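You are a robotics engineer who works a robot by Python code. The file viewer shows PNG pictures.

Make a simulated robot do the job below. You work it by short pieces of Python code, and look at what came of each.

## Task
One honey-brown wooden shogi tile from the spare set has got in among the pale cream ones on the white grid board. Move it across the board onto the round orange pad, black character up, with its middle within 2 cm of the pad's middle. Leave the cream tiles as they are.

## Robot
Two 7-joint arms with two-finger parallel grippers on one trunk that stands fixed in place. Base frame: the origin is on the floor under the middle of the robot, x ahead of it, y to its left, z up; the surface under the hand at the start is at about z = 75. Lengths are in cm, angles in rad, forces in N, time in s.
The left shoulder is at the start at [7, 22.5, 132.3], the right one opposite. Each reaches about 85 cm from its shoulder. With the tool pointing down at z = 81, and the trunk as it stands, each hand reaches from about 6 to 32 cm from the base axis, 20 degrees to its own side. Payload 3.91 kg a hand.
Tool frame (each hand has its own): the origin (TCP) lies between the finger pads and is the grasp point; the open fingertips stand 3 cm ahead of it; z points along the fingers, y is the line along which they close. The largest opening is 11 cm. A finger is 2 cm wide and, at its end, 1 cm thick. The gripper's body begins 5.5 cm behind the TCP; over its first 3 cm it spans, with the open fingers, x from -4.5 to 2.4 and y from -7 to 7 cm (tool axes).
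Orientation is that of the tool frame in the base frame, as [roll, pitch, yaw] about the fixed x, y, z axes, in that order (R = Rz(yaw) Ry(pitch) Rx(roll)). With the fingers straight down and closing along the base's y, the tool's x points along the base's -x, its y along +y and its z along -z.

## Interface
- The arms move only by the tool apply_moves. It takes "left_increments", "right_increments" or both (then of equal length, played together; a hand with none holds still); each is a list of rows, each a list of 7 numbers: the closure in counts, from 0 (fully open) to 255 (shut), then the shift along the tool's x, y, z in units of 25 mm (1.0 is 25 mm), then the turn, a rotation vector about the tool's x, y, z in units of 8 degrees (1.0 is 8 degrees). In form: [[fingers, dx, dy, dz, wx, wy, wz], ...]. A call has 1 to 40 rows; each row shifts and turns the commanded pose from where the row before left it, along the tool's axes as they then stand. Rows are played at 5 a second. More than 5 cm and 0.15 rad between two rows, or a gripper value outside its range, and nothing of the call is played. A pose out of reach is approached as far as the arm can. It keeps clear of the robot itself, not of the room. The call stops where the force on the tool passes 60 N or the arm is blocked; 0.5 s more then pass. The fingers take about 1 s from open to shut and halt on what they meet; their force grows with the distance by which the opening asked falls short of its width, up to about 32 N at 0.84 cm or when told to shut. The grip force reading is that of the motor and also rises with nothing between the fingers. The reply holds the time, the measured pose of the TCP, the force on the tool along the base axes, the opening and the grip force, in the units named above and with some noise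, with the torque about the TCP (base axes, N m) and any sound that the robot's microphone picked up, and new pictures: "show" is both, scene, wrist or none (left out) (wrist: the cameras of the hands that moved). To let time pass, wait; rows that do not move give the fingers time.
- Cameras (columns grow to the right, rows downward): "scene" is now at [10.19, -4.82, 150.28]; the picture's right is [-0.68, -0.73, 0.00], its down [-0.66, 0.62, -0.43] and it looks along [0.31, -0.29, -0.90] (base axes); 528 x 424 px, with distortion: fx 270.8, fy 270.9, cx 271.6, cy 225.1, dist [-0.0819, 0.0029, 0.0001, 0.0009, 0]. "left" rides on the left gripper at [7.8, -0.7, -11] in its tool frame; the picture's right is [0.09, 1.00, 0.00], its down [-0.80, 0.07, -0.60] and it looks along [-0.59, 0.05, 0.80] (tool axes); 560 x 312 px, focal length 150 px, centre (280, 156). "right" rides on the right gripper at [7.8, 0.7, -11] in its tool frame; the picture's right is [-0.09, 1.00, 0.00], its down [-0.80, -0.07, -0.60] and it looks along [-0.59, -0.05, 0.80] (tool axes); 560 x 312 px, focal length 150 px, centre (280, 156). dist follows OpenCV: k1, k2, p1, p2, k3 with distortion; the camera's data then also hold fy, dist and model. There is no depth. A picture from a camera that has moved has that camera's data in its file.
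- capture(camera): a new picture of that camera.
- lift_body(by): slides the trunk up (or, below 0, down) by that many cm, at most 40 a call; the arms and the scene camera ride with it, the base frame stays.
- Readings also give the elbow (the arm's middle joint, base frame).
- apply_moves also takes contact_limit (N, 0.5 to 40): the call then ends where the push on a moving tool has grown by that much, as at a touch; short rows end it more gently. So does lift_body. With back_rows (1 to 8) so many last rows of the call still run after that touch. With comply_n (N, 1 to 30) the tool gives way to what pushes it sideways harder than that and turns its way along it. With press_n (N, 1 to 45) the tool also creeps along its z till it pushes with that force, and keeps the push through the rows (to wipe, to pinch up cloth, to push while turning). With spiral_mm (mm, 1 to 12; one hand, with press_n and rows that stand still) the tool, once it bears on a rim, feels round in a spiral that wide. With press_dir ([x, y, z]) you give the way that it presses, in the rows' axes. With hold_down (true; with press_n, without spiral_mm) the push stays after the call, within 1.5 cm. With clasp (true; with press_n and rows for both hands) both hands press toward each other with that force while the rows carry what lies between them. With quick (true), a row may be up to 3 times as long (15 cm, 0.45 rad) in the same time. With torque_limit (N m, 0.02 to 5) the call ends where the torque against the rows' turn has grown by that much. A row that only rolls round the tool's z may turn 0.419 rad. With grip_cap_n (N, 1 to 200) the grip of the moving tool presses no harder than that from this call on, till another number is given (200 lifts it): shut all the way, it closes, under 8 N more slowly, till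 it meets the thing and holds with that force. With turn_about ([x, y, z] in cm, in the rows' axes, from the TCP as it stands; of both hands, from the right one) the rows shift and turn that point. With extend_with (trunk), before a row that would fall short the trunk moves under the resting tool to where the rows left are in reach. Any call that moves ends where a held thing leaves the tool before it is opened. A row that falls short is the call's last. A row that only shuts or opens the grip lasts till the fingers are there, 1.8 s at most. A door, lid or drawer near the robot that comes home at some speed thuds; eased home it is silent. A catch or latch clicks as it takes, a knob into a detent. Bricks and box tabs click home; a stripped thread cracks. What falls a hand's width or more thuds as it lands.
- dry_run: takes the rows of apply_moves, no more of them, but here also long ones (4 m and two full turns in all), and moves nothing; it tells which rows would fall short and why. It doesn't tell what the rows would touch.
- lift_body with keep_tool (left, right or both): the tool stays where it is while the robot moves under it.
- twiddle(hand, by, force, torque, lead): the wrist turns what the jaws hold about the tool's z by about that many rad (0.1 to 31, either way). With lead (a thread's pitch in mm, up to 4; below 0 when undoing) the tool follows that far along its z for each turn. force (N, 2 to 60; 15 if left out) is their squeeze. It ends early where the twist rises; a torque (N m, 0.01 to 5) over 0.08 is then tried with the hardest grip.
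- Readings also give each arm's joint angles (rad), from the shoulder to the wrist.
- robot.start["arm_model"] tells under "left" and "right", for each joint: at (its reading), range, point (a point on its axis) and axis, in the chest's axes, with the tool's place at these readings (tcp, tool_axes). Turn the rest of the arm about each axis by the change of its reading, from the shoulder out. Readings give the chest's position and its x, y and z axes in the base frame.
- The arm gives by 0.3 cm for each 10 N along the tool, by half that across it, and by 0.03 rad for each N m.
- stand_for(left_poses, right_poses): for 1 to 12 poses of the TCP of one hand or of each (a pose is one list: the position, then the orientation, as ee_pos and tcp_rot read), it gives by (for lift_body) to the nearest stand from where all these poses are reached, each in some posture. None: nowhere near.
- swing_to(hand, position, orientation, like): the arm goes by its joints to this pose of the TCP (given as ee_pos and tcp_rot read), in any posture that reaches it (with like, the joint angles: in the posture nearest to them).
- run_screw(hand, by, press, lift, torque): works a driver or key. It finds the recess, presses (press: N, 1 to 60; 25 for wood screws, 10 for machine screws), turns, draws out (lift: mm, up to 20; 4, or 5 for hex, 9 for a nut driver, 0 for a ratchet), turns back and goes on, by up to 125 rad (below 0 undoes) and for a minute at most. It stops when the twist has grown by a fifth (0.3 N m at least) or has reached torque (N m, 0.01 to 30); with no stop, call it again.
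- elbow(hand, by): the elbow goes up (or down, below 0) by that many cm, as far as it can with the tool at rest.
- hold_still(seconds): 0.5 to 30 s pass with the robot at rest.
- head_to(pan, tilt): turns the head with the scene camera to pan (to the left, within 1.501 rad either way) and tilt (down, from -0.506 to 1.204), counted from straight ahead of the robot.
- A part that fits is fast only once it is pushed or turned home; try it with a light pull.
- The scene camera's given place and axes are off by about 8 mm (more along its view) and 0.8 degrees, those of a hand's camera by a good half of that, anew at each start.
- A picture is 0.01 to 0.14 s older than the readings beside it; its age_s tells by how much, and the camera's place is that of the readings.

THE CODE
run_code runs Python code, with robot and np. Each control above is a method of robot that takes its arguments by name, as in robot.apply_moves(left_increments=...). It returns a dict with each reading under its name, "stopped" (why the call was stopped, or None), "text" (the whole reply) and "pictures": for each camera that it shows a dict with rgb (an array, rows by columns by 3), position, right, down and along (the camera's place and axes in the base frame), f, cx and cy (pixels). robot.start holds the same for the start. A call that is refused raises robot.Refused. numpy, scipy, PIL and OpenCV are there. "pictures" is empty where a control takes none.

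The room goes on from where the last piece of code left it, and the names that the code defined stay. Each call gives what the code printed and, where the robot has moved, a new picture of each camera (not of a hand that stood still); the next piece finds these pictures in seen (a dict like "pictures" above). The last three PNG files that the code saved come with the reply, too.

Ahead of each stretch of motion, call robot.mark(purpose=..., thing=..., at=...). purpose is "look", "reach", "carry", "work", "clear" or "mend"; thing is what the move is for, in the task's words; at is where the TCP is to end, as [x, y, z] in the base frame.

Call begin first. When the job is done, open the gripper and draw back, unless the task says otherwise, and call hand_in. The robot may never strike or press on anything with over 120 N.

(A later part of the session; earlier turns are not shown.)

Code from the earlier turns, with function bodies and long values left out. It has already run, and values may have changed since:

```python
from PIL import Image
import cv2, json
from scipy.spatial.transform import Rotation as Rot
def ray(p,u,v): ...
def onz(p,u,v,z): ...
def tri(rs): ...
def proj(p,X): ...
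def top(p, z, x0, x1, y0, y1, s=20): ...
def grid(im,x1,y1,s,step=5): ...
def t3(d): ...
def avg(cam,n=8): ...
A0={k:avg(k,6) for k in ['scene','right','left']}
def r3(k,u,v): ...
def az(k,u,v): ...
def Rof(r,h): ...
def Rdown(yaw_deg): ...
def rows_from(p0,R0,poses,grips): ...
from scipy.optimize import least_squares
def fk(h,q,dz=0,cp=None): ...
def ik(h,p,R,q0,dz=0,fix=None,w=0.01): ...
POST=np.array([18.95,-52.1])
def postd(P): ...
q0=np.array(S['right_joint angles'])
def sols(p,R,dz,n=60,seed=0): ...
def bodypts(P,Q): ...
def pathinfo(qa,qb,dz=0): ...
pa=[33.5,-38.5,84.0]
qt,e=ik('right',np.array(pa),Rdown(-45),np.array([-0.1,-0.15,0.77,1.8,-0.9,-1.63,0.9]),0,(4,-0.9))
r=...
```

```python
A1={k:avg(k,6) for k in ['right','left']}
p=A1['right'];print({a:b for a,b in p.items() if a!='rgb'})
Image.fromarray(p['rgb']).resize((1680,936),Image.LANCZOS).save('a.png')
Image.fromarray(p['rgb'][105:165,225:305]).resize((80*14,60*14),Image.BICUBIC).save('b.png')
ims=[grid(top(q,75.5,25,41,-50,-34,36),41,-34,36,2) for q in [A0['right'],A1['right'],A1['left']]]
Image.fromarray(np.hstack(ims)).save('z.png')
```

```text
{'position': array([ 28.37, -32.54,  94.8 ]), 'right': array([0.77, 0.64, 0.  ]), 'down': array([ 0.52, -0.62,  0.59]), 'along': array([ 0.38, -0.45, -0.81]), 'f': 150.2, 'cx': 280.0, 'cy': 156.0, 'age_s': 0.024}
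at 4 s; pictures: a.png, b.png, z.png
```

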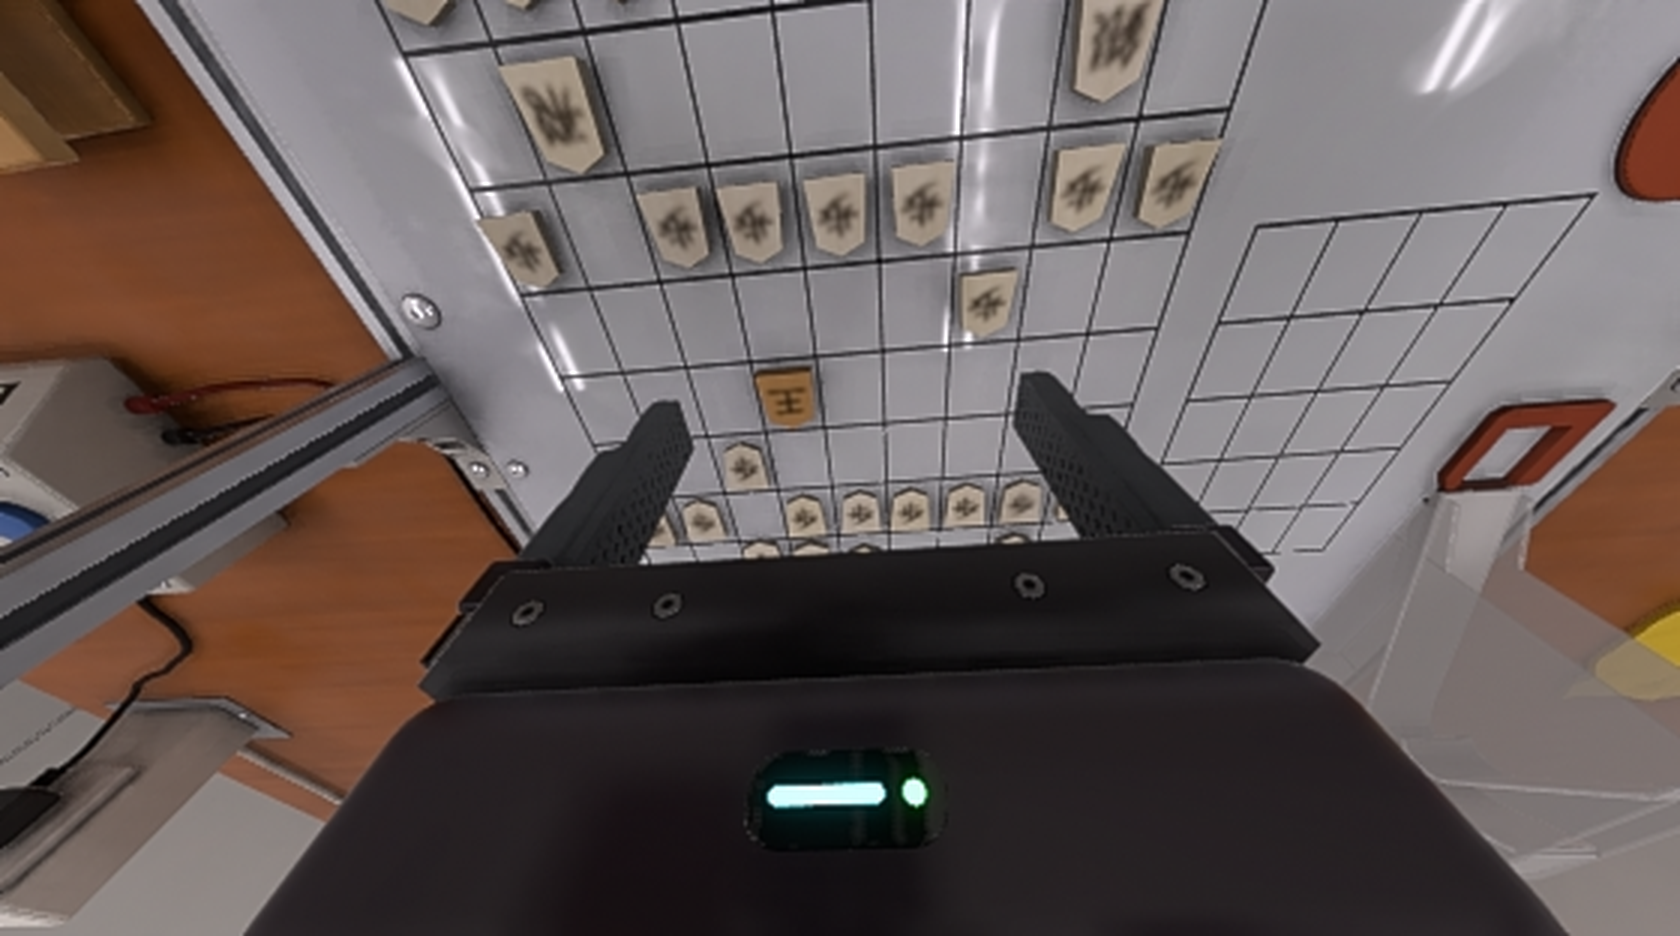

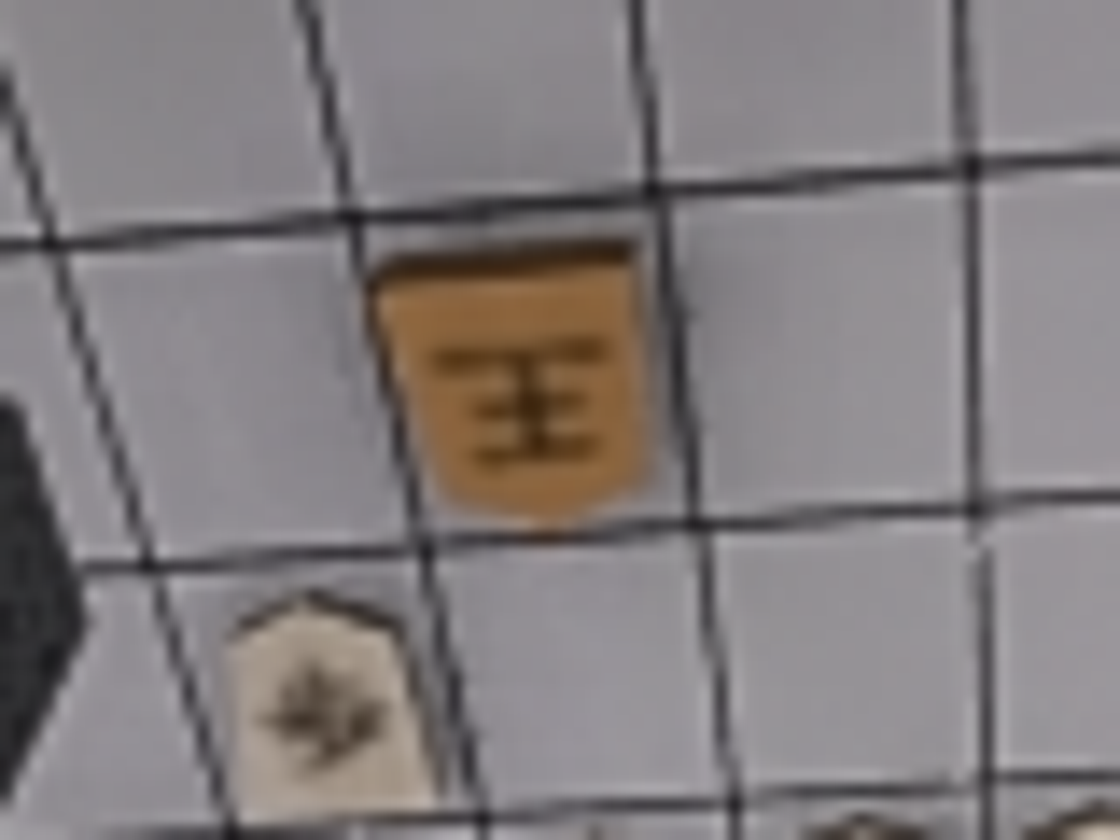

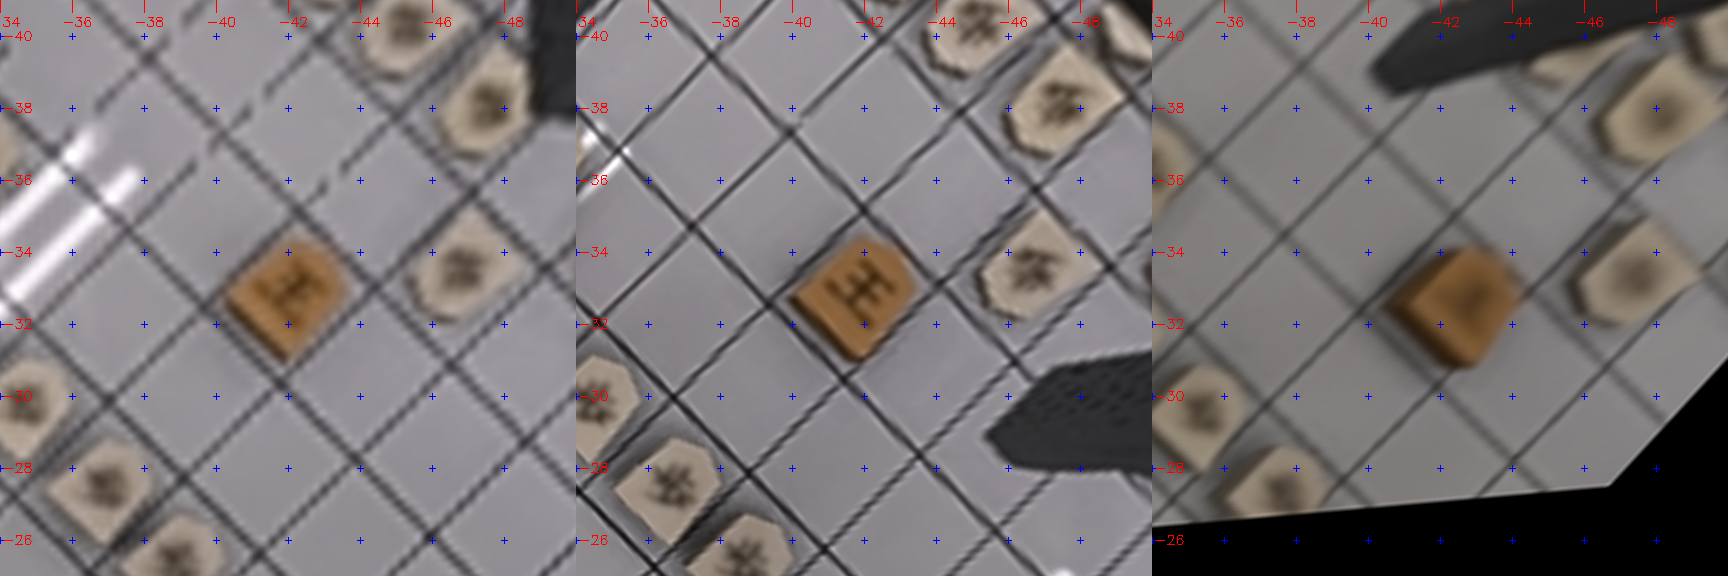

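```python
from scipy.ndimage import map_coordinates, gaussian_filter, grey_closing
def corr(p,e):
    # mount error e (6) in the camera's own axes
    M=np.stack([p['right'],p['down'],p['along']],1);q=dict(p)
    q['position']=p['position']+M@e[:3];M2=M@Rot.from_rotvec(e[3:]).as_matrix()
    q['right'],q['down'],q['along']=M2.T;return q
def gp(g,i,j):
    x,y,z,a,w,l=g;L=np.array([np.cos(a),np.sin(a),0]);W=np.array([np.sin(a),-np.cos(a),0])
    return np.array([x,y,z])+np.multiply.outer(i*w,W)+np.multiply.outer(j*l,L)
views=[(A0['right'],0),(A1['right'],0),(A0['left'],1)]
g0=np.array([32.55,-18.65,75.5,np.radians(-45.5),3.0,3.6])
def dark(p):
    G=p['rgb'].astype(float).mean(2);return gaussian_filter(grey_closing(G,size=(5,5))-G,0.6),G
DK=[dark(p) for p,_ in views]
def observe(x,rad):
    obs=[]
    for vi,(p,c) in enumerate(views):
        q=corr(p,x[6+6*c:12+6*c]);D,G=DK[vi];rgb=p['rgb'].astype(float)
        for ax in (0,1):
            for k in range(10):
                for s in np.arange(0.25,9,0.5):
                    i,j=(k,s) if ax==0 else (s,k);di,dj=(0,.1) if ax==0 else (.1,0)
                    u=proj(q,gp(x[:6],np.array(i),np.array(j)));t=proj(q,gp(x[:6],np.array(i+di),np.array(j+dj)))-u;t/=np.linalg.norm(t);n=np.array([-t[1],t[0]])
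                    if not(6<u[0]<553 and 6<u[1]<185):continue
                    ss=np.arange(-rad,rad+.01,.1);uv=u+ss[:,None]*n
                    v=np.mean([map_coordinates(D,(uv+t*o).T[::-1],order=1) for o in(-1,0,1)],0);b=v.argmax()
                    if b in(0,len(ss)-1) or v[b]<8:continue
                    side=[rgb[int(round((uv[b]+n*o)[1])),int(round((uv[b]+n*o)[0]))] for o in(-3,3)]
                    if any(c_.mean()<90 or c_[0]-c_[2]>10 for c_ in side):continue
                    obs.append((vi,i,j,*uv[b],*n))
    return np.array(obs)
def res(x,obs):
    out=[]
    for vi,(p,c) in enumerate(views):
        o=obs[obs[:,0]==vi];q=corr(p,x[6+6*c:12+6*c])
        out.append(((proj(q,gp(x[:6],o[:,1],o[:,2]))-o[:,3:5])*o[:,5:7]).sum(1)/0.8)
    pr=np.tile([.3,.3,.3,.006,.006,.006],2)
    return np.concatenate(out+[x[6:]/pr])
# first guess from the close view
for nm,(u,v) in dict(c1=(350,215),c2=(655,190),c3=(698,524),c4=(424,548)).items(): print(nm,onz(A1['right'],225+(u+.5)/14-.5,105+(v+.5)/14-.5,75.5))
x=np.r_[g0,np.zeros(12)]
for rad in (4,3,2,1.5,1.5):
    obs=observe(x,rad);s=least_squares(res,x,args=(obs,),loss='soft_l1');x=s.x
    print(len(obs),np.median(abs(s.fun))*.8,x[:6],np.degrees(x[3]))
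print(x[6:9],np.degrees(x[9:12]),x[12:15],np.degrees(x[15:18]))
print('sd',np.sqrt(np.diag(np.linalg.inv(s.jac.T@s.jac)))[:9])
eR,eL=x[6:12],x[12:18];G=x[:6]
im=cv2.resize(A1['right']['rgb'],None,fx=3,fy=3,interpolation=cv2.INTER_CUBIC);q=corr(A1['right'],eR)
for i in range(10):
    for j in range(10):
        u=(proj(q,gp(G,np.array(i),np.array(j)))+.5)*3-.5;cv2.circle(im,tuple(map(int,u.round())),3,(255,0,0),-1)
Rr=Rof(r,'right')
for sx in(-.5,.5):
    for sy in(-6.5,-5.5,5.5,6.5):
        for qq,col in((q,(0,255,0)),(A1['right'],(0,0,255))):
            u=(proj(qq,r['right_ee_pos']+Rr.apply([sx,sy,3]))+.5)*3-.5;cv2.circle(im,tuple(map(int,u.round())),2,col,-1)
Image.fromarray(im).save('a.png')
```

```text
c1 [ 30.43 -41.41  75.5 ]
c2 [ 32.54 -39.31  75.5 ]
c3 [ 35.18 -41.96  75.5 ]
c4 [ 33.11 -44.08  75.5 ]
390 0.08475745848751043 [ 32.86 -18.54  75.25  -0.78   3.     3.74] -44.8981152552762
401 0.09419769275534569 [ 32.87 -18.49  75.19  -0.78   3.     3.75] -44.90945936862563
415 0.09676924621729555 [ 32.86 -18.48  75.18  -0.78   3.     3.75] -44.893369000929
418 0.10195200130221893 [ 32.86 -18.48  75.19  -0.78   3.     3.75] -44.89189783811543
419 0.09777692037774251 [ 32.86 -18.48  75.19  -0.78   3.01   3.75] -44.888650843616496
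[-0.03  0.35  0.35] [ 0.29  0.11 -0.24] [0.41 0.39 0.12] [-0.24  0.06  0.04]
sd [0.12 0.15 0.37 0.   0.02 0.02 0.12 0.24 0.28]
at 4 s; pictures: a.png
```

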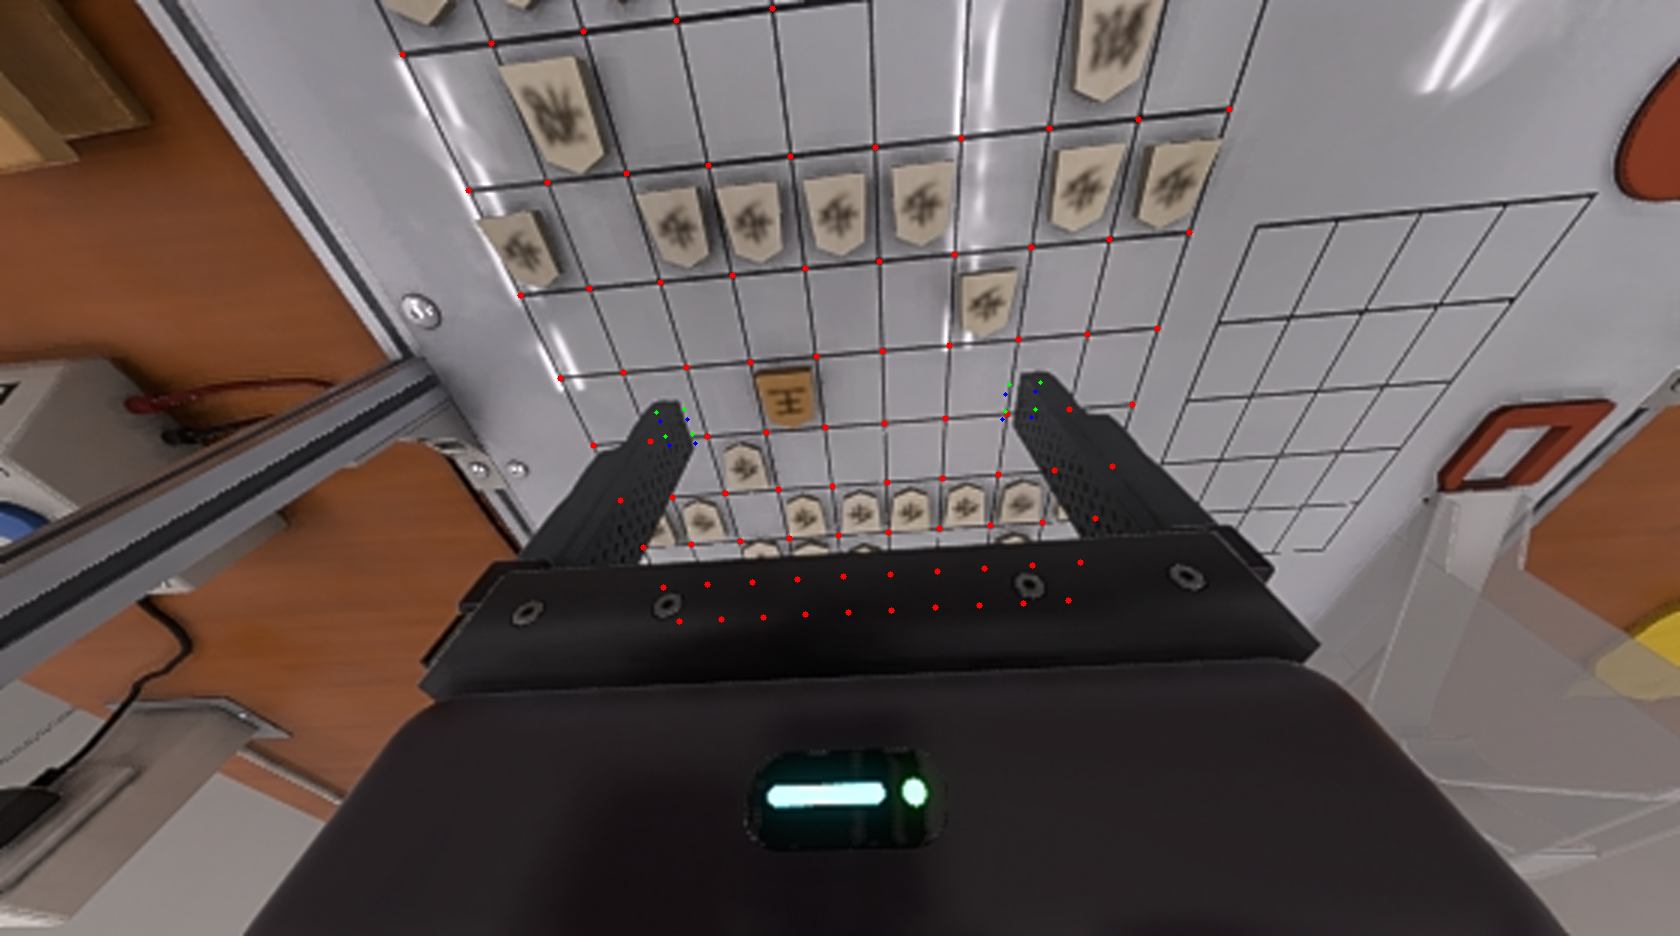

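```python
q=corr(A1['right'],eR);ZB=G[2]
def b14(u,v): return 225+(u+.5)/14-.5,105+(v+.5)/14-.5
print('base bottom',onz(q,*b14(372,262),ZB),onz(q,*b14(637,240),ZB))
for h in (0.5,0.7,0.9):
    print(h,[onz(q,*b14(*uv),ZB+h) for uv in [(372,290),(632,266),(655,483),(548,536),(445,500)]])
ql=corr(A0['left'],eL)
rgb=A0['left']['rgb'].astype(float);m=(rgb[...,0]>rgb[...,2]*1.8)&(rgb[...,0]>70);m[:130]=0;m[170:]=0;m[:,:230]=0;m[:,270:]=0
c=max(cv2.findContours(m.astype(np.uint8),cv2.RETR_EXTERNAL,cv2.CHAIN_APPROX_NONE)[0],key=len)[:,0]
pts=np.array([onz(ql,u,v,ZB+0.1)[:2] for u,v in c]);f=least_squares(lambda a:np.linalg.norm(pts-a[:2],axis=1)-a[2],[50,-12,3]);PAD=f.x[:2];print('pad',f.x)
ims=[grid(top(qq,ZB+0.7,27,38,-47,-36,50),38,-36,50,1) for qq in [corr(A0['right'],eR),q,ql]]
Image.fromarray(np.hstack(ims)).save('z.png')
```

```text
base bottom [ 31.15 -42.09  75.19] [ 33.01 -40.21  75.19]
0.5 [array([ 31.25, -42.1 ,  75.69]), array([ 33.03, -40.27,  75.69]), array([ 34.69, -42.01,  75.69]), array([ 34.22, -43.24,  75.69]), array([ 33.14, -43.58,  75.69])]
0.7 [array([ 31.22, -42.  ,  75.89]), array([ 32.98, -40.19,  75.89]), array([ 34.62, -41.92,  75.89]), array([ 34.16, -43.13,  75.89]), array([ 33.09, -43.47,  75.89])]
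0.9 [array([ 31.19, -41.91,  76.09]), array([ 32.94, -40.12,  76.09]), array([ 34.56, -41.82,  76.09]), array([ 34.1 , -43.02,  76.09]), array([ 33.05, -43.36,  76.09])]
pad [ 50.72 -12.28   3.06]
at 4 s; pictures: z.png
```

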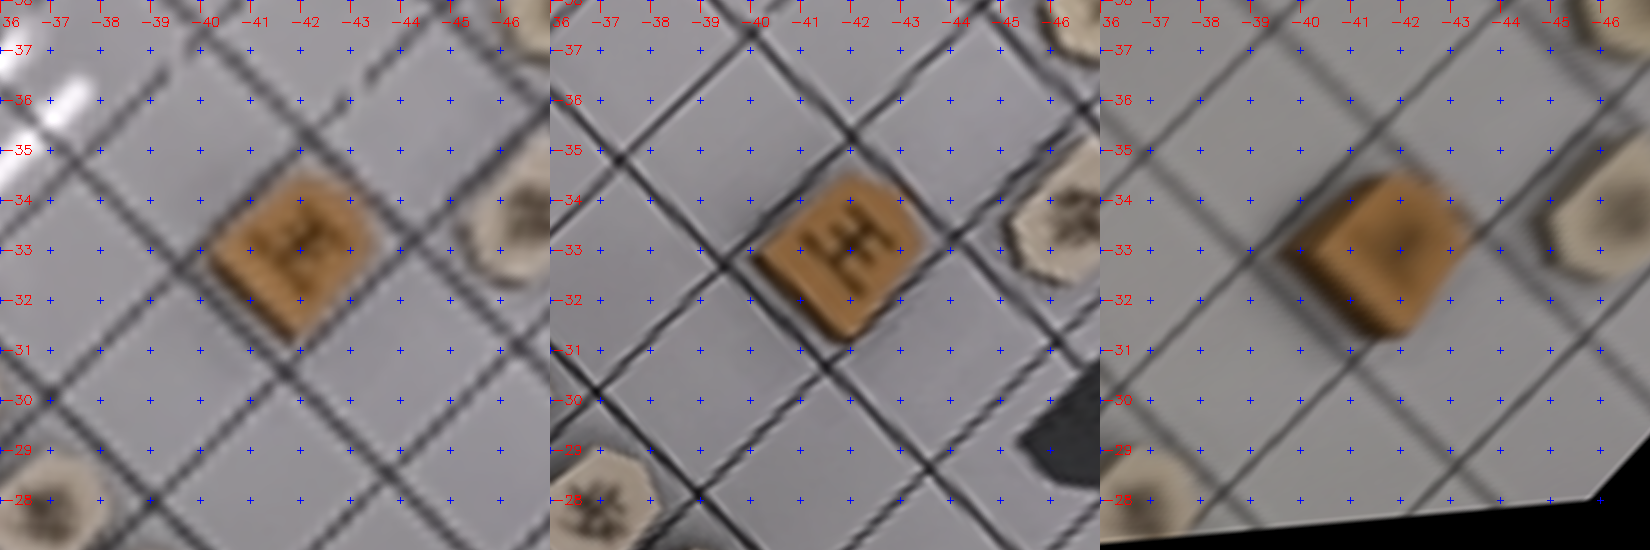

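```python
GR=np.array([32.74,-41.74])
def path(r,h,pts,yaws,grips):
    return rows_from(r[h+'_ee_pos'],Rof(r,h),[(p,Rdown(y)) for p,y in zip(pts,yaws)],grips)
d=robot.dry_run(right_increments=path(r,'right',[[*GR,80],[*GR,78],[*GR,82],[41,-28,83],[50.4,-12,82],[50.4,-12,78.2],[50.4,-12,84],[44,-22,88]],[-45]*8,[151]*8));print(d['text'])
p0=np.array(r['right_ee_pos']);pts=[]
for sxy,sz in [(.15,.03),(.45,.15),(.75,.35),(.95,.6),(1,.85),(1,1)]:
    pts.append([*(p0[:2]+(GR-p0[:2])*sxy),p0[2]+(79.8-p0[2])*sz])
rows=path(r,'right',pts,[-45]*6,[151]*6)
d2=robot.dry_run(right_increments=rows);print(d2['text'])
if 'fall short' not in d2['text'] or 'no row' in d2['text'].lower():
    robot.mark(purpose='reach',thing='honey-brown shogi tile',at=[*map(float,GR),79.8])
    r=robot.apply_moves(right_increments=rows);print(r['text'])
```

```text
every row is in reach
every row is in reach
t: 6.1
left_ee_pos: [37.0, -6.5, 94.2]
left_tcp_rot: [3.14, 0.0, 3.141]
left_ft_force: [0.2, 0.1, 0.6]
left_wrist_torque: [0.01, 0.0, 0.0]
left_finger_gap: 11.0
left_finger_force: 0.1
left_joint angles: [0.126, -0.106, -0.775, 1.751, 0.031, -1.915, 0.75]
left_elbow: [12.37, 17.91, 103.11]
right_ee_pos: [32.54, -41.63, 80.0]
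right_tcp_rot: [-3.141, -0.001, 2.356]
right_ft_force: [-0.8, 0.2, -0.7]
right_wrist_torque: [0.02, -0.02, 0.01]
right_finger_gap: 4.46
right_finger_force: 0.1
right_joint angles: [-0.117, -0.059, 0.782, 1.662, -0.887, -1.517, 0.888]
right_elbow: [4.71, -21.86, 102.75]
right joints allow a turn about the tool's z of: [4.189, -4.538]
trunk travel left (down, up): [-81.8, 12.2]
chest position: [0.32, -0.11, 132.43]
chest axes: [[1.0, 0.0, -0.0023], [0.0, 1.0, 0.0016], [0.0023, -0.0016, 1.0]]
head pan, tilt: [-0.752, 1.122]
at 6 s; pictures: scene, right
```

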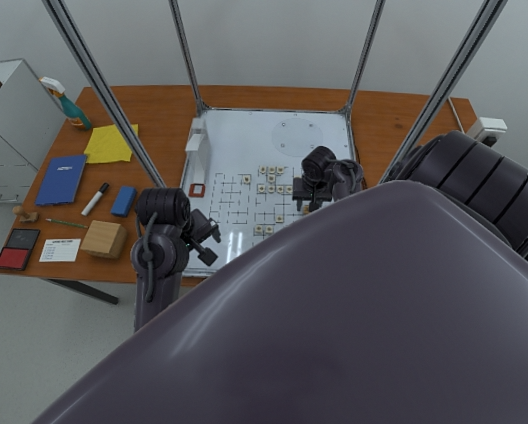

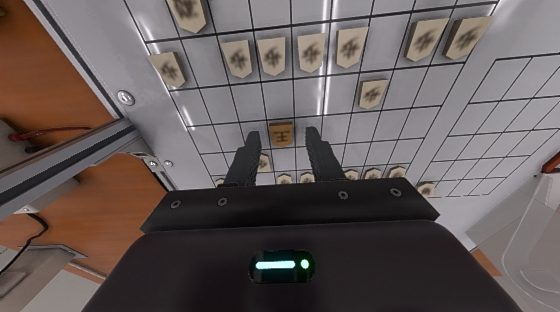

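```python
A2={k:avg(k,6) for k in ['right','left']}
views.append((A2['right'],0));DK.append(dark(A2['right']))
for rad in (3,2,1.5):
    obs=observe(x,rad);s=least_squares(res,x,args=(obs,),loss='soft_l1');x=s.x
print(len(obs),np.median(abs(s.fun))*.8,x[:6],x[6:9],np.degrees(x[9:12]),x[12:15]);eR,eL=x[6:12],x[12:18];G=x[:6]
q=corr(A2['right'],eR);Rr=Rof(r,'right')
def crop(p,qq,u0,v0,w,h,k,marks):
    im=cv2.resize(p['rgb'][v0:v0+h,u0:u0+w],None,fx=k,fy=k,interpolation=cv2.INTER_CUBIC)
    for X,col in marks:
        u=(proj(qq,X)-[u0,v0]+.5)*k-.5;cv2.circle(im,tuple(map(int,u.round())),3,col,-1)
    return im
marks=[]
for sx in(-.7,.7):
    for sy in(-2.23,2.23):
        X=r['right_ee_pos']+Rr.apply([sx,sy,3]);marks+=[(X,(0,255,0)),(np.r_[X[:2],G[2]+.1],(255,0,0))]
Image.fromarray(crop(A2['right'],q,230,100,110,80,11,marks)).save('a.png')
Image.fromarray(crop(A2['left'],corr(A2['left'],eL),10,5,110,80,11,marks)).save('b.png')
```

```text
551 0.10411201337253427 [ 32.41 -18.17  75.13  -0.76   3.02   3.77] [0.09 0.05 0.21] [-0.03  0.7  -1.46] [ 0.75 -0.05 -0.28]
at 6 s; pictures: a.png, b.png
```

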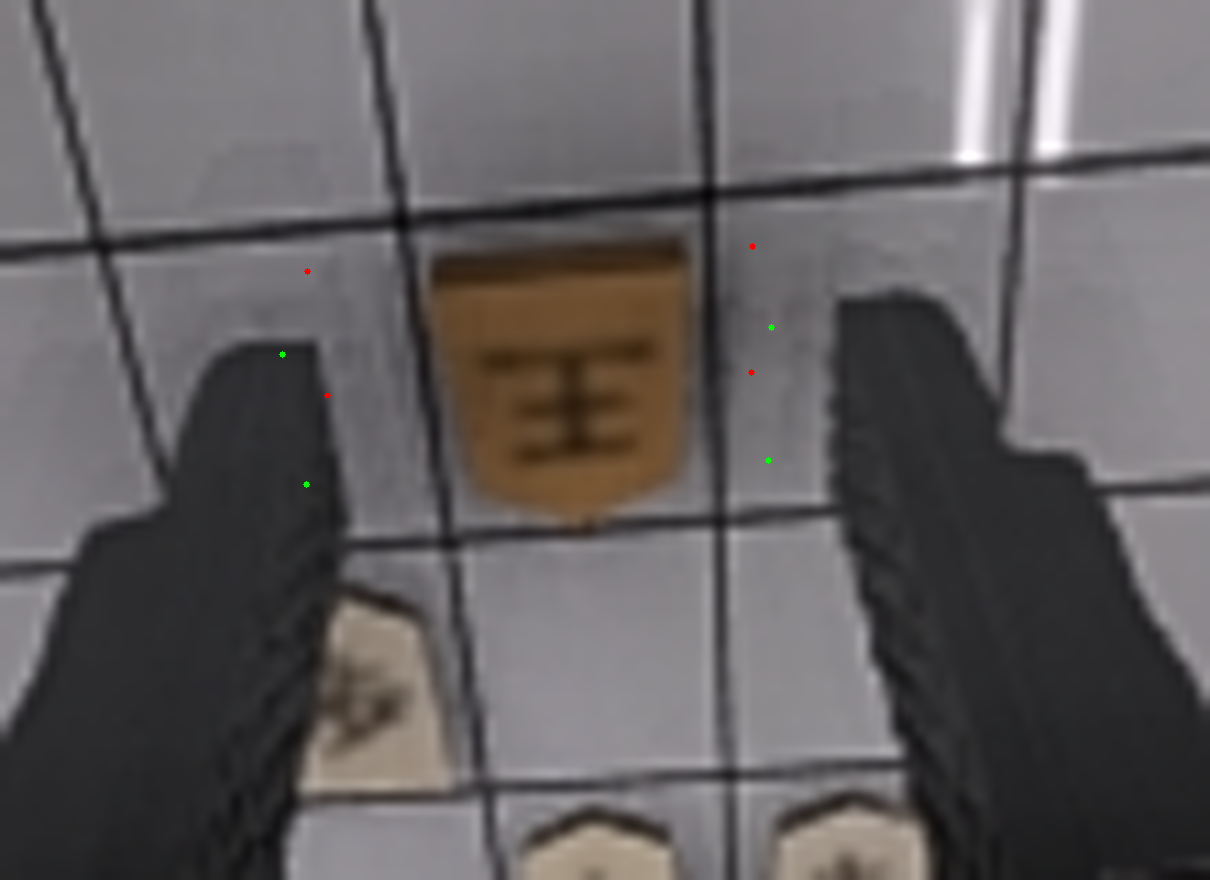

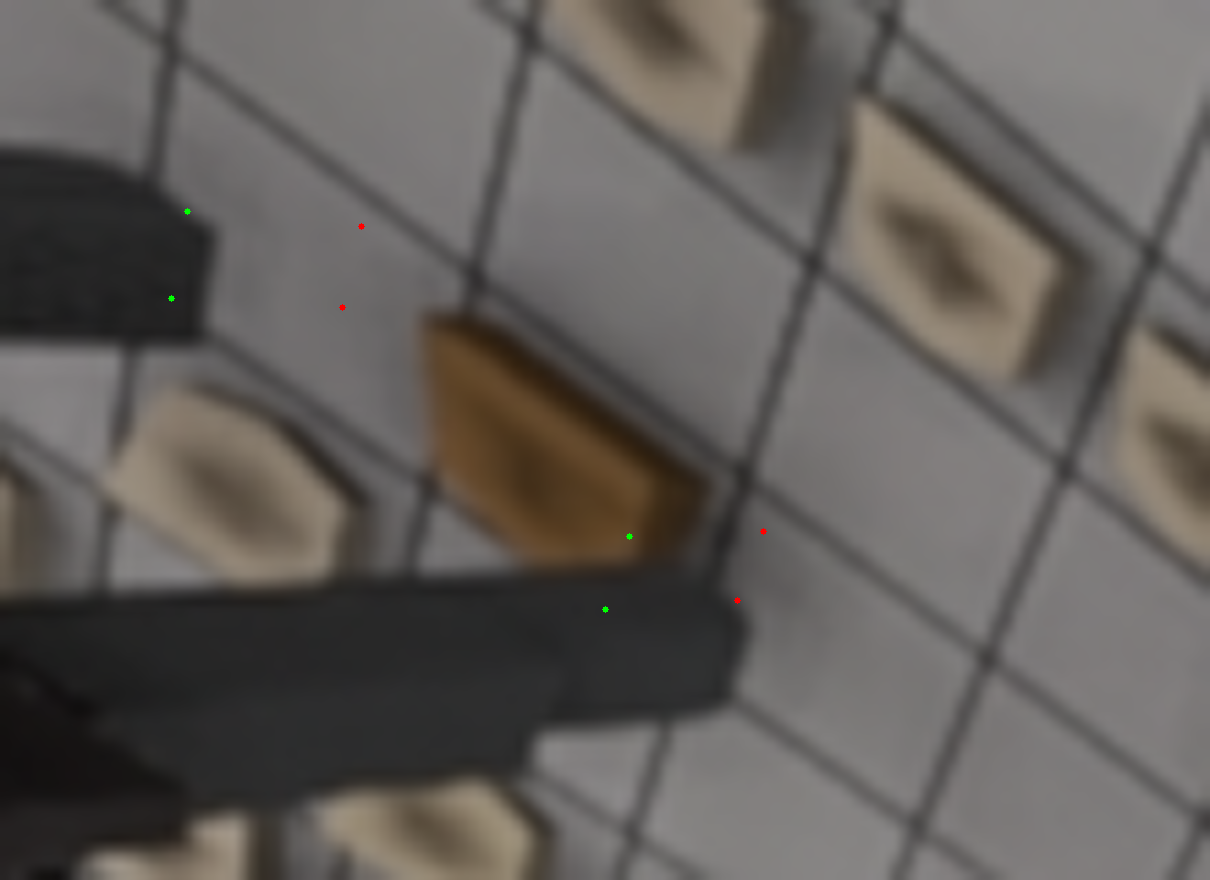

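```python
dz=[.5,.5,.35,.2,.12,.12,.12,.12,.12,.12,.12]
dy=[-.1,-.1]+[0]*9
rows=[[151,0.04/2.5*(i<2),y/2.5,z/2.5,0,0,0] for i,(y,z) in enumerate(zip(dy,dz))]+[[151,0,0,-.12/2.5,0,0,0]]
robot.mark(purpose='reach',thing='honey-brown shogi tile',at=[32.4,-41.75,78.2])
r=robot.apply_moves(right_increments=rows,contact_limit=3,back_rows=1);print(r['text'])
Image.fromarray(crop(r['pictures']['right'],q,230,100,110,80,11,[])).save('a.png')
```

```text
t: 8.8
left_ee_pos: [37.01, -6.5, 94.2]
left_tcp_rot: [3.14, 0.0, 3.141]
left_ft_force: [0.1, 0.3, 0.5]
left_wrist_torque: [-0.03, -0.03, -0.02]
left_finger_gap: 11.0
left_finger_force: 0.0
left_joint angles: [0.126, -0.108, -0.775, 1.751, 0.031, -1.915, 0.75]
left_elbow: [12.37, 17.91, 103.11]
right_ee_pos: [32.4, -41.75, 78.1]
right_tcp_rot: [3.14, -0.001, 2.356]
right_ft_force: [-0.1, -0.3, -0.2]
right_wrist_torque: [0.02, -0.01, 0.02]
right_finger_gap: 4.46
right_finger_force: 0.1
right_joint angles: [-0.15, -0.01, 0.73, 1.607, -0.845, -1.445, 0.901]
right_elbow: [3.83, -23.5, 102.65]
right joints allow a turn about the tool's z of: [4.014, -5.411]
a touch in row 9; it went on from row 12
trunk travel left (down, up): [-81.9, 12.1]
chest position: [0.33, -0.11, 132.43]
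chest axes: [[1.0, 0.0, -0.0023], [0.0, 1.0, 0.0015], [0.0023, -0.0015, 1.0]]
head pan, tilt: [-0.752, 1.122]
Traceback (most recent call last):
  File "code18", line 7, in <module>
    Image.fromarray(crop(r['pictures']['right'],q,230,100,110,80,11,[])).save('a.png')
                         ~~~~~~~~~~~~~^^^^^^^^^
KeyError: 'right'
at 9 s; pictures: scene, right
```

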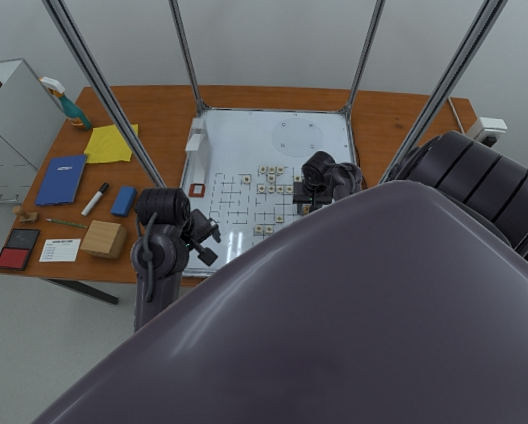

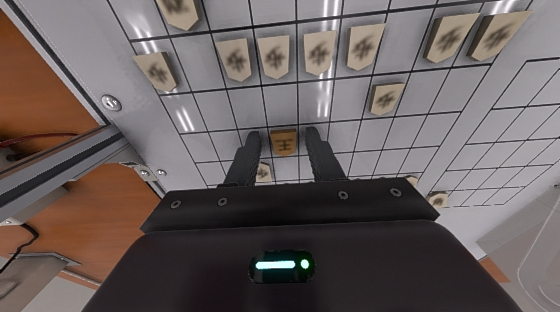

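```python
Image.fromarray(crop(seen['right'],q,230,100,110,80,11,[])).save('a.png')
robot.mark(purpose='reach',thing='honey-brown shogi tile',at=[32.4,-41.75,78.1])
r=robot.apply_moves(right_increments=[[255,0,0,0,0,0,0]],grip_cap_n=10,show='wrist');print(r['text'])
Image.fromarray(crop(r['pictures']['right'],q,230,100,110,80,11,[])).save('b.png')
```

```text
t: 11.1
left_ee_pos: [37.0, -6.5, 94.2]
left_tcp_rot: [3.14, 0.0, 3.141]
left_ft_force: [0.5, 0.3, 1.5]
left_mean force: [0.02, 0.05, -0.01]
left_wrist_torque: [0.03, 0.02, 0.0]
left_finger_gap: 11.0
left_finger_force: 0.0
left_joint angles: [0.126, -0.106, -0.775, 1.751, 0.031, -1.915, 0.75]
left_elbow: [12.37, 17.91, 103.11]
right_ee_pos: [32.44, -41.74, 78.11]
right_tcp_rot: [3.14, 0.001, 2.356]
right_ft_force: [0.1, -0.6, -0.6]
right_mean force: [0.14, -0.02, -0.05]
right_wrist_torque: [0.0, -0.02, 0.03]
right_finger_gap: 2.47
right_finger_force: 8.0
right_joint angles: [-0.15, -0.01, 0.728, 1.609, -0.843, -1.443, 0.901]
right_elbow: [3.83, -23.5, 102.65]
right joints allow a turn about the tool's z of: [4.014, -5.411]
trunk travel left (down, up): [-81.9, 12.1]
chest position: [0.31, -0.11, 132.43]
chest axes: [[1.0, 0.0, -0.0022], [0.0, 1.0, 0.0016], [0.0022, -0.0016, 1.0]]
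head pan, tilt: [-0.752, 1.122]
at 11 s; pictures: scene, right, a.png, b.png
```

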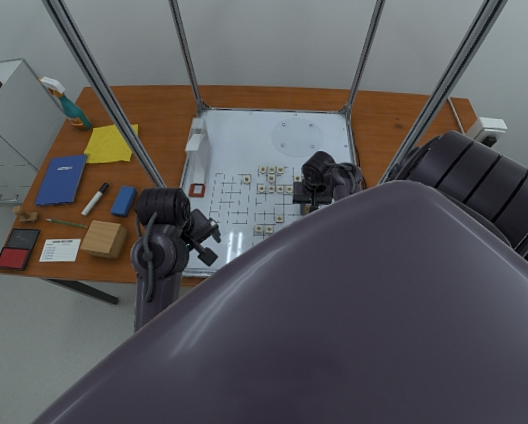

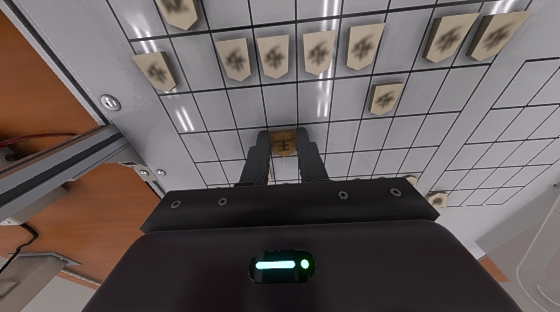

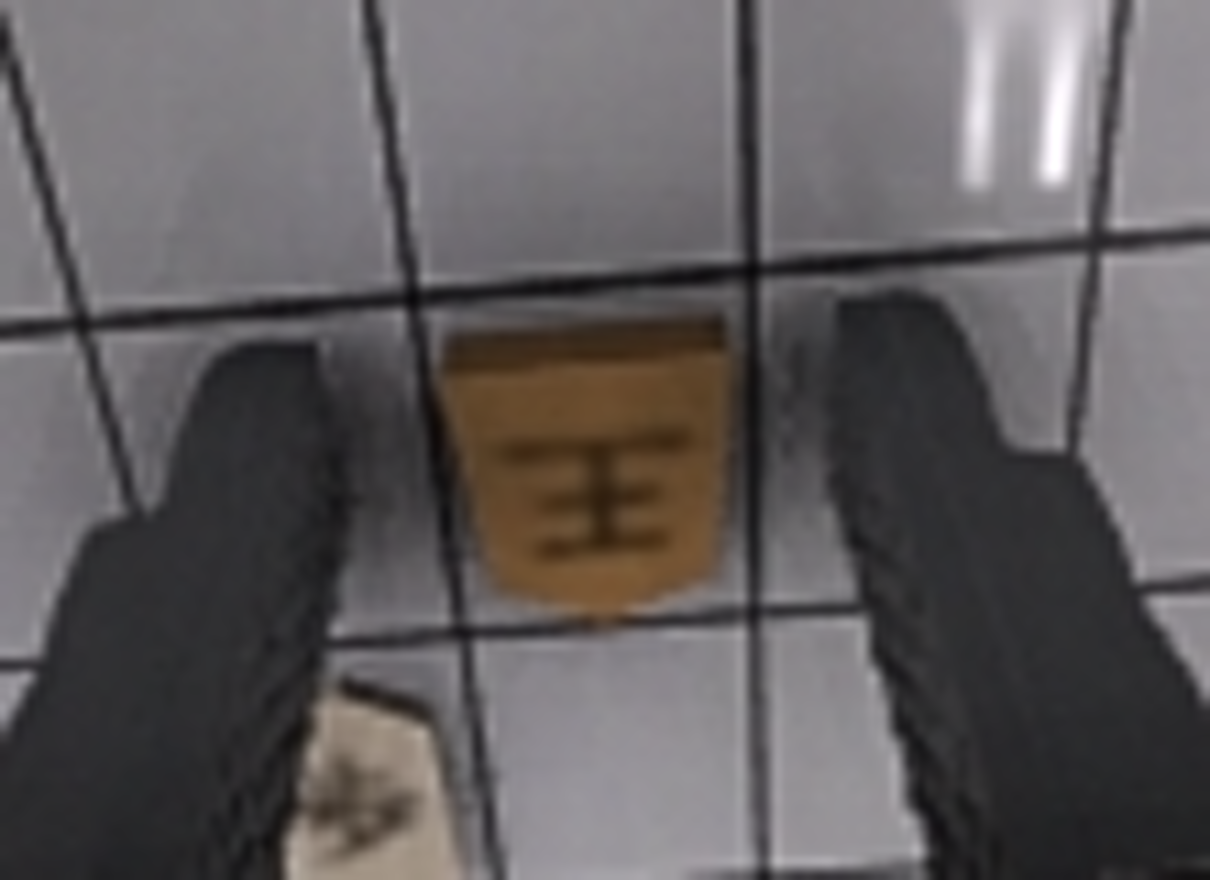

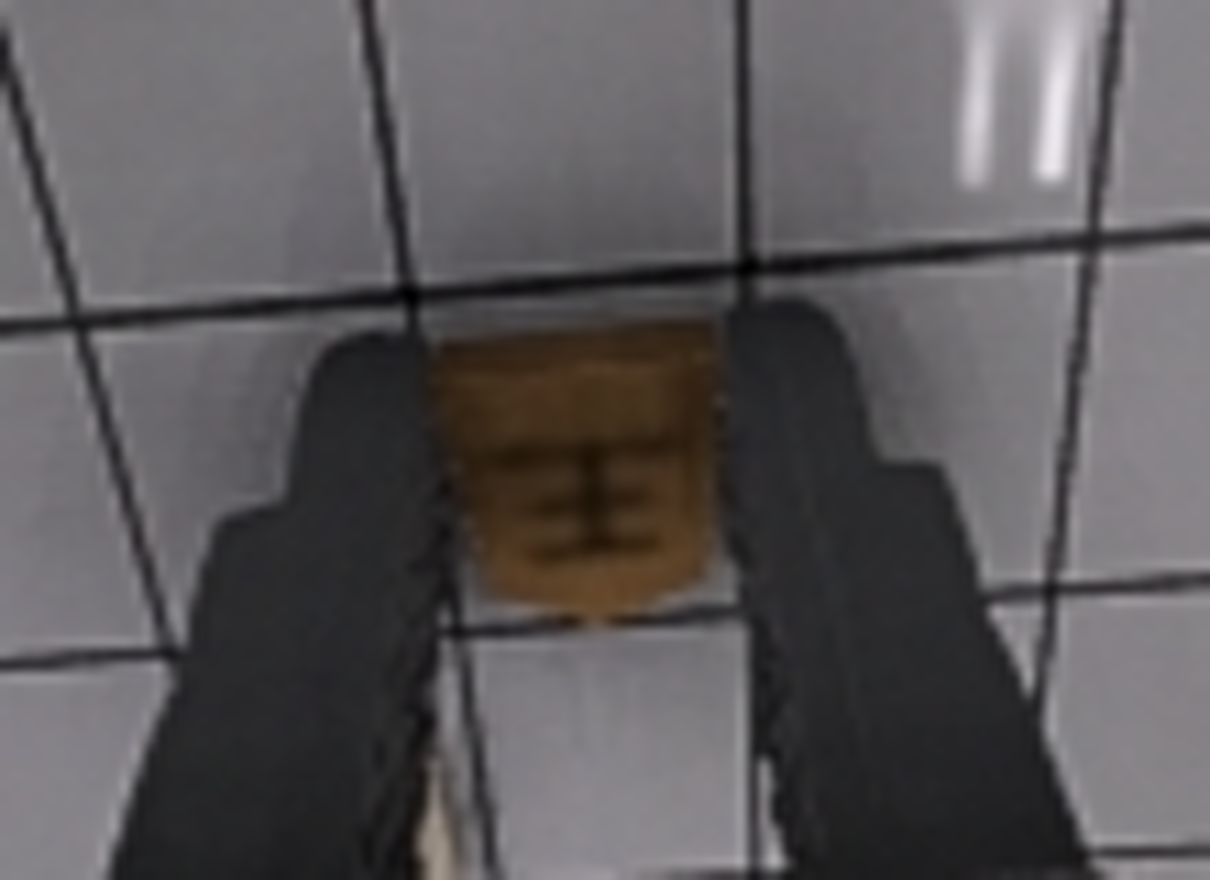

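```python
p0=np.array(r['right_ee_pos']);TG=np.array([50.2,-12.1])
def sm(t): t=np.clip(t,0,1);return t*t*(3-2*t)
N=20;pts=[];ptsL=[];l0=np.array(r['left_ee_pos']);l1=np.array([35,5.5,94.2])
for i in range(1,N+1):
    xy=p0[:2]+(TG-p0[:2])*sm((i-3)/(N-4))
    z=p0[2]+(82.3-p0[2])*sm(i/5.5)+(80.2-82.3)*sm((i-15)/5)
    pts.append([*xy,z]);ptsL.append(l0+(l1-l0)*sm(i/11))
rowsR=path(r,'right',pts,[-45]*N,[255]*N);rowsL=path(r,'left',ptsL,[0]*N,[0]*N)
print(np.array(pts)[:8])
d=robot.dry_run(right_increments=rowsR,left_increments=rowsL);print(d['text'])
if d['text'].strip()=='every row is in reach':
    robot.mark(purpose='carry',thing='honey-brown shogi tile',at=[50.2,-12.1,80.2])
    r=robot.apply_moves(right_increments=rowsR,left_increments=rowsL,show='wrist');print(r['text'])
    Image.fromarray(crop(r['pictures']['right'],q,230,100,110,80,11,[])).save('b.png')
```

```text
[[ 32.44 -41.74  78.48]
 [ 32.44 -41.74  79.37]
 [ 32.44 -41.74  80.49]
 [ 32.64 -41.41  81.54]
 [ 33.2  -40.47  82.2 ]
 [ 34.08 -39.    82.3 ]
 [ 35.21 -37.11  82.3 ]
 [ 36.56 -34.87  82.3 ]]
every row is in reach
t: 13.3
left_ee_pos: [35.42, 2.58, 94.29]
left_tcp_rot: [3.138, 0.0, 3.141]
left_ft_force: [-0.3, 0.0, 0.2]
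left_wrist_torque: [-0.03, -0.01, -0.02]
left_finger_gap: 11.0
left_finger_force: 0.0
left_joint angles: [-0.047, 0.044, -0.618, 2.002, 0.019, -1.937, 0.602]
left_elbow: [7.2, 22.74, 102.24]
right_ee_pos: [36.01, -35.91, 82.26]
right_tcp_rot: [-3.142, -0.003, 2.358]
right_ft_force: [-0.3, -0.9, 0.5]
right_wrist_torque: [0.01, -0.02, 0.0]
right_finger_gap: 1.59
right_finger_force: 0.1
right_joint angles: [-0.106, -0.11, 0.623, 1.747, -0.815, -1.606, 0.969]
right_elbow: [5.44, -20.52, 102.15]
left joints allow a turn about the tool's z of: [0.0, -2.793]
right joints allow a turn about the tool's z of: [3.665, -1.222]
trunk travel left (down, up): [-81.9, 12.1]
chest position: [0.23, -0.24, 132.41]
chest axes: [[1.0, 0.0, -0.0022], [0.0, 1.0, 0.0019], [0.0022, -0.0019, 1.0]]
head pan, tilt: [-0.752, 1.122]
stopped in row 9 (right hand): the held thing left the tool; the commanded pose is now the measured one
at 14 s; pictures: scene, right, left, b.png
```

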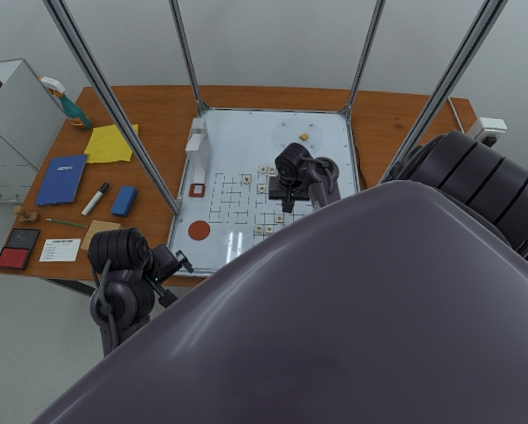

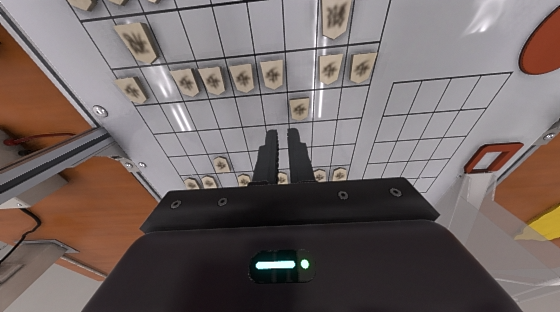

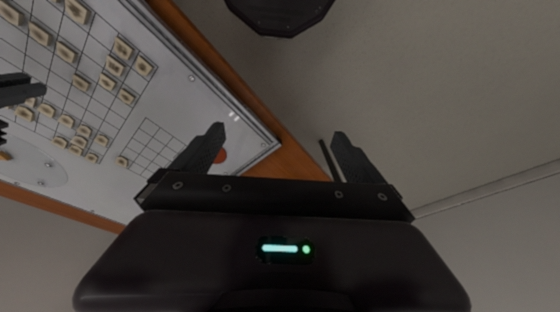

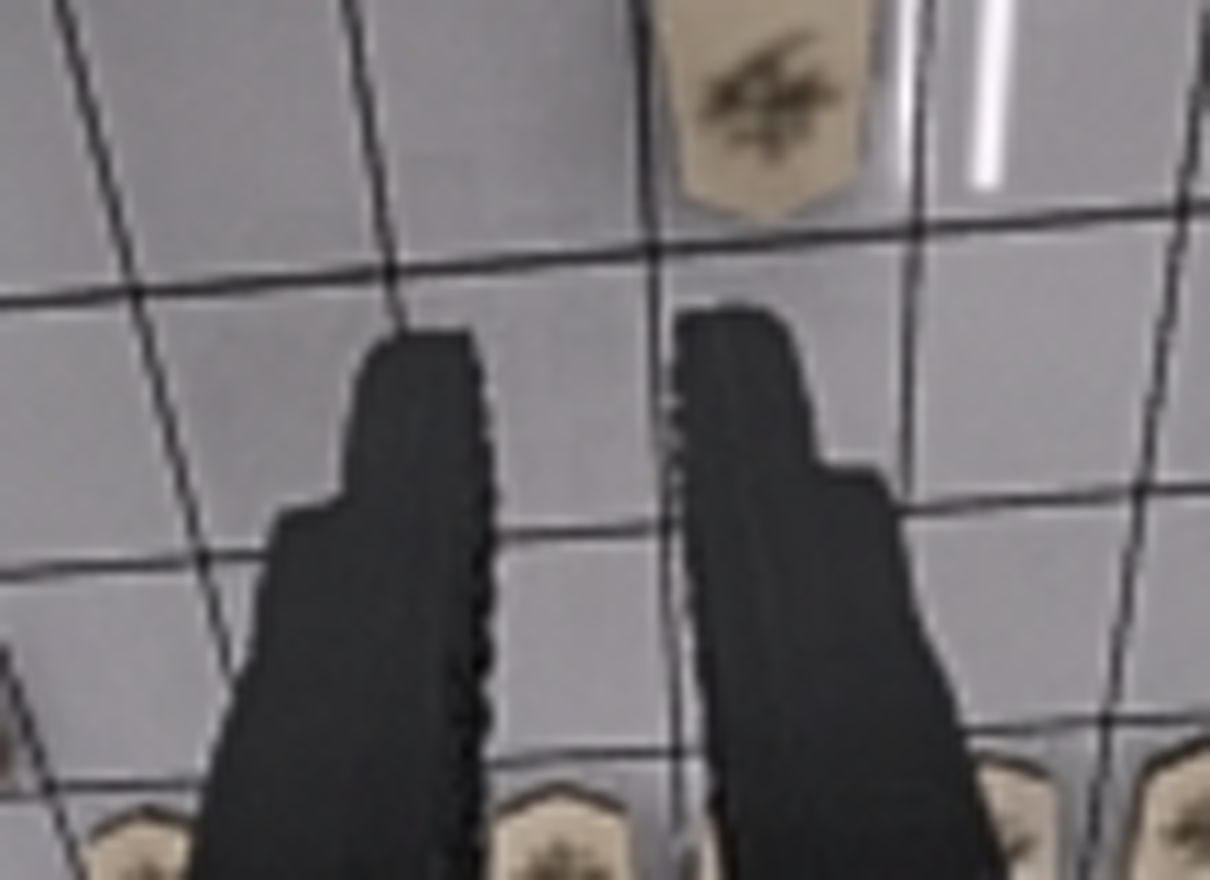

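```python
A3={k:avg(k,8) for k in ['scene','right','left']}
Image.fromarray(A3['scene']['rgb'][95:255,170:370]).resize((1600,1280),Image.BICUBIC).save('a.png')
Image.fromarray(A3['left']['rgb'][:220,:280]).resize((1400,1100),Image.BICUBIC).save('b.png')
Image.fromarray(A3['right']['rgb']).resize((1680,936),Image.BICUBIC).save('c.png')
print(onz(A3['scene'],304,137,75.7))
```

```text
[ 54.19 -62.1   75.7 ]
at 14 s; pictures: a.png, b.png, c.png
```

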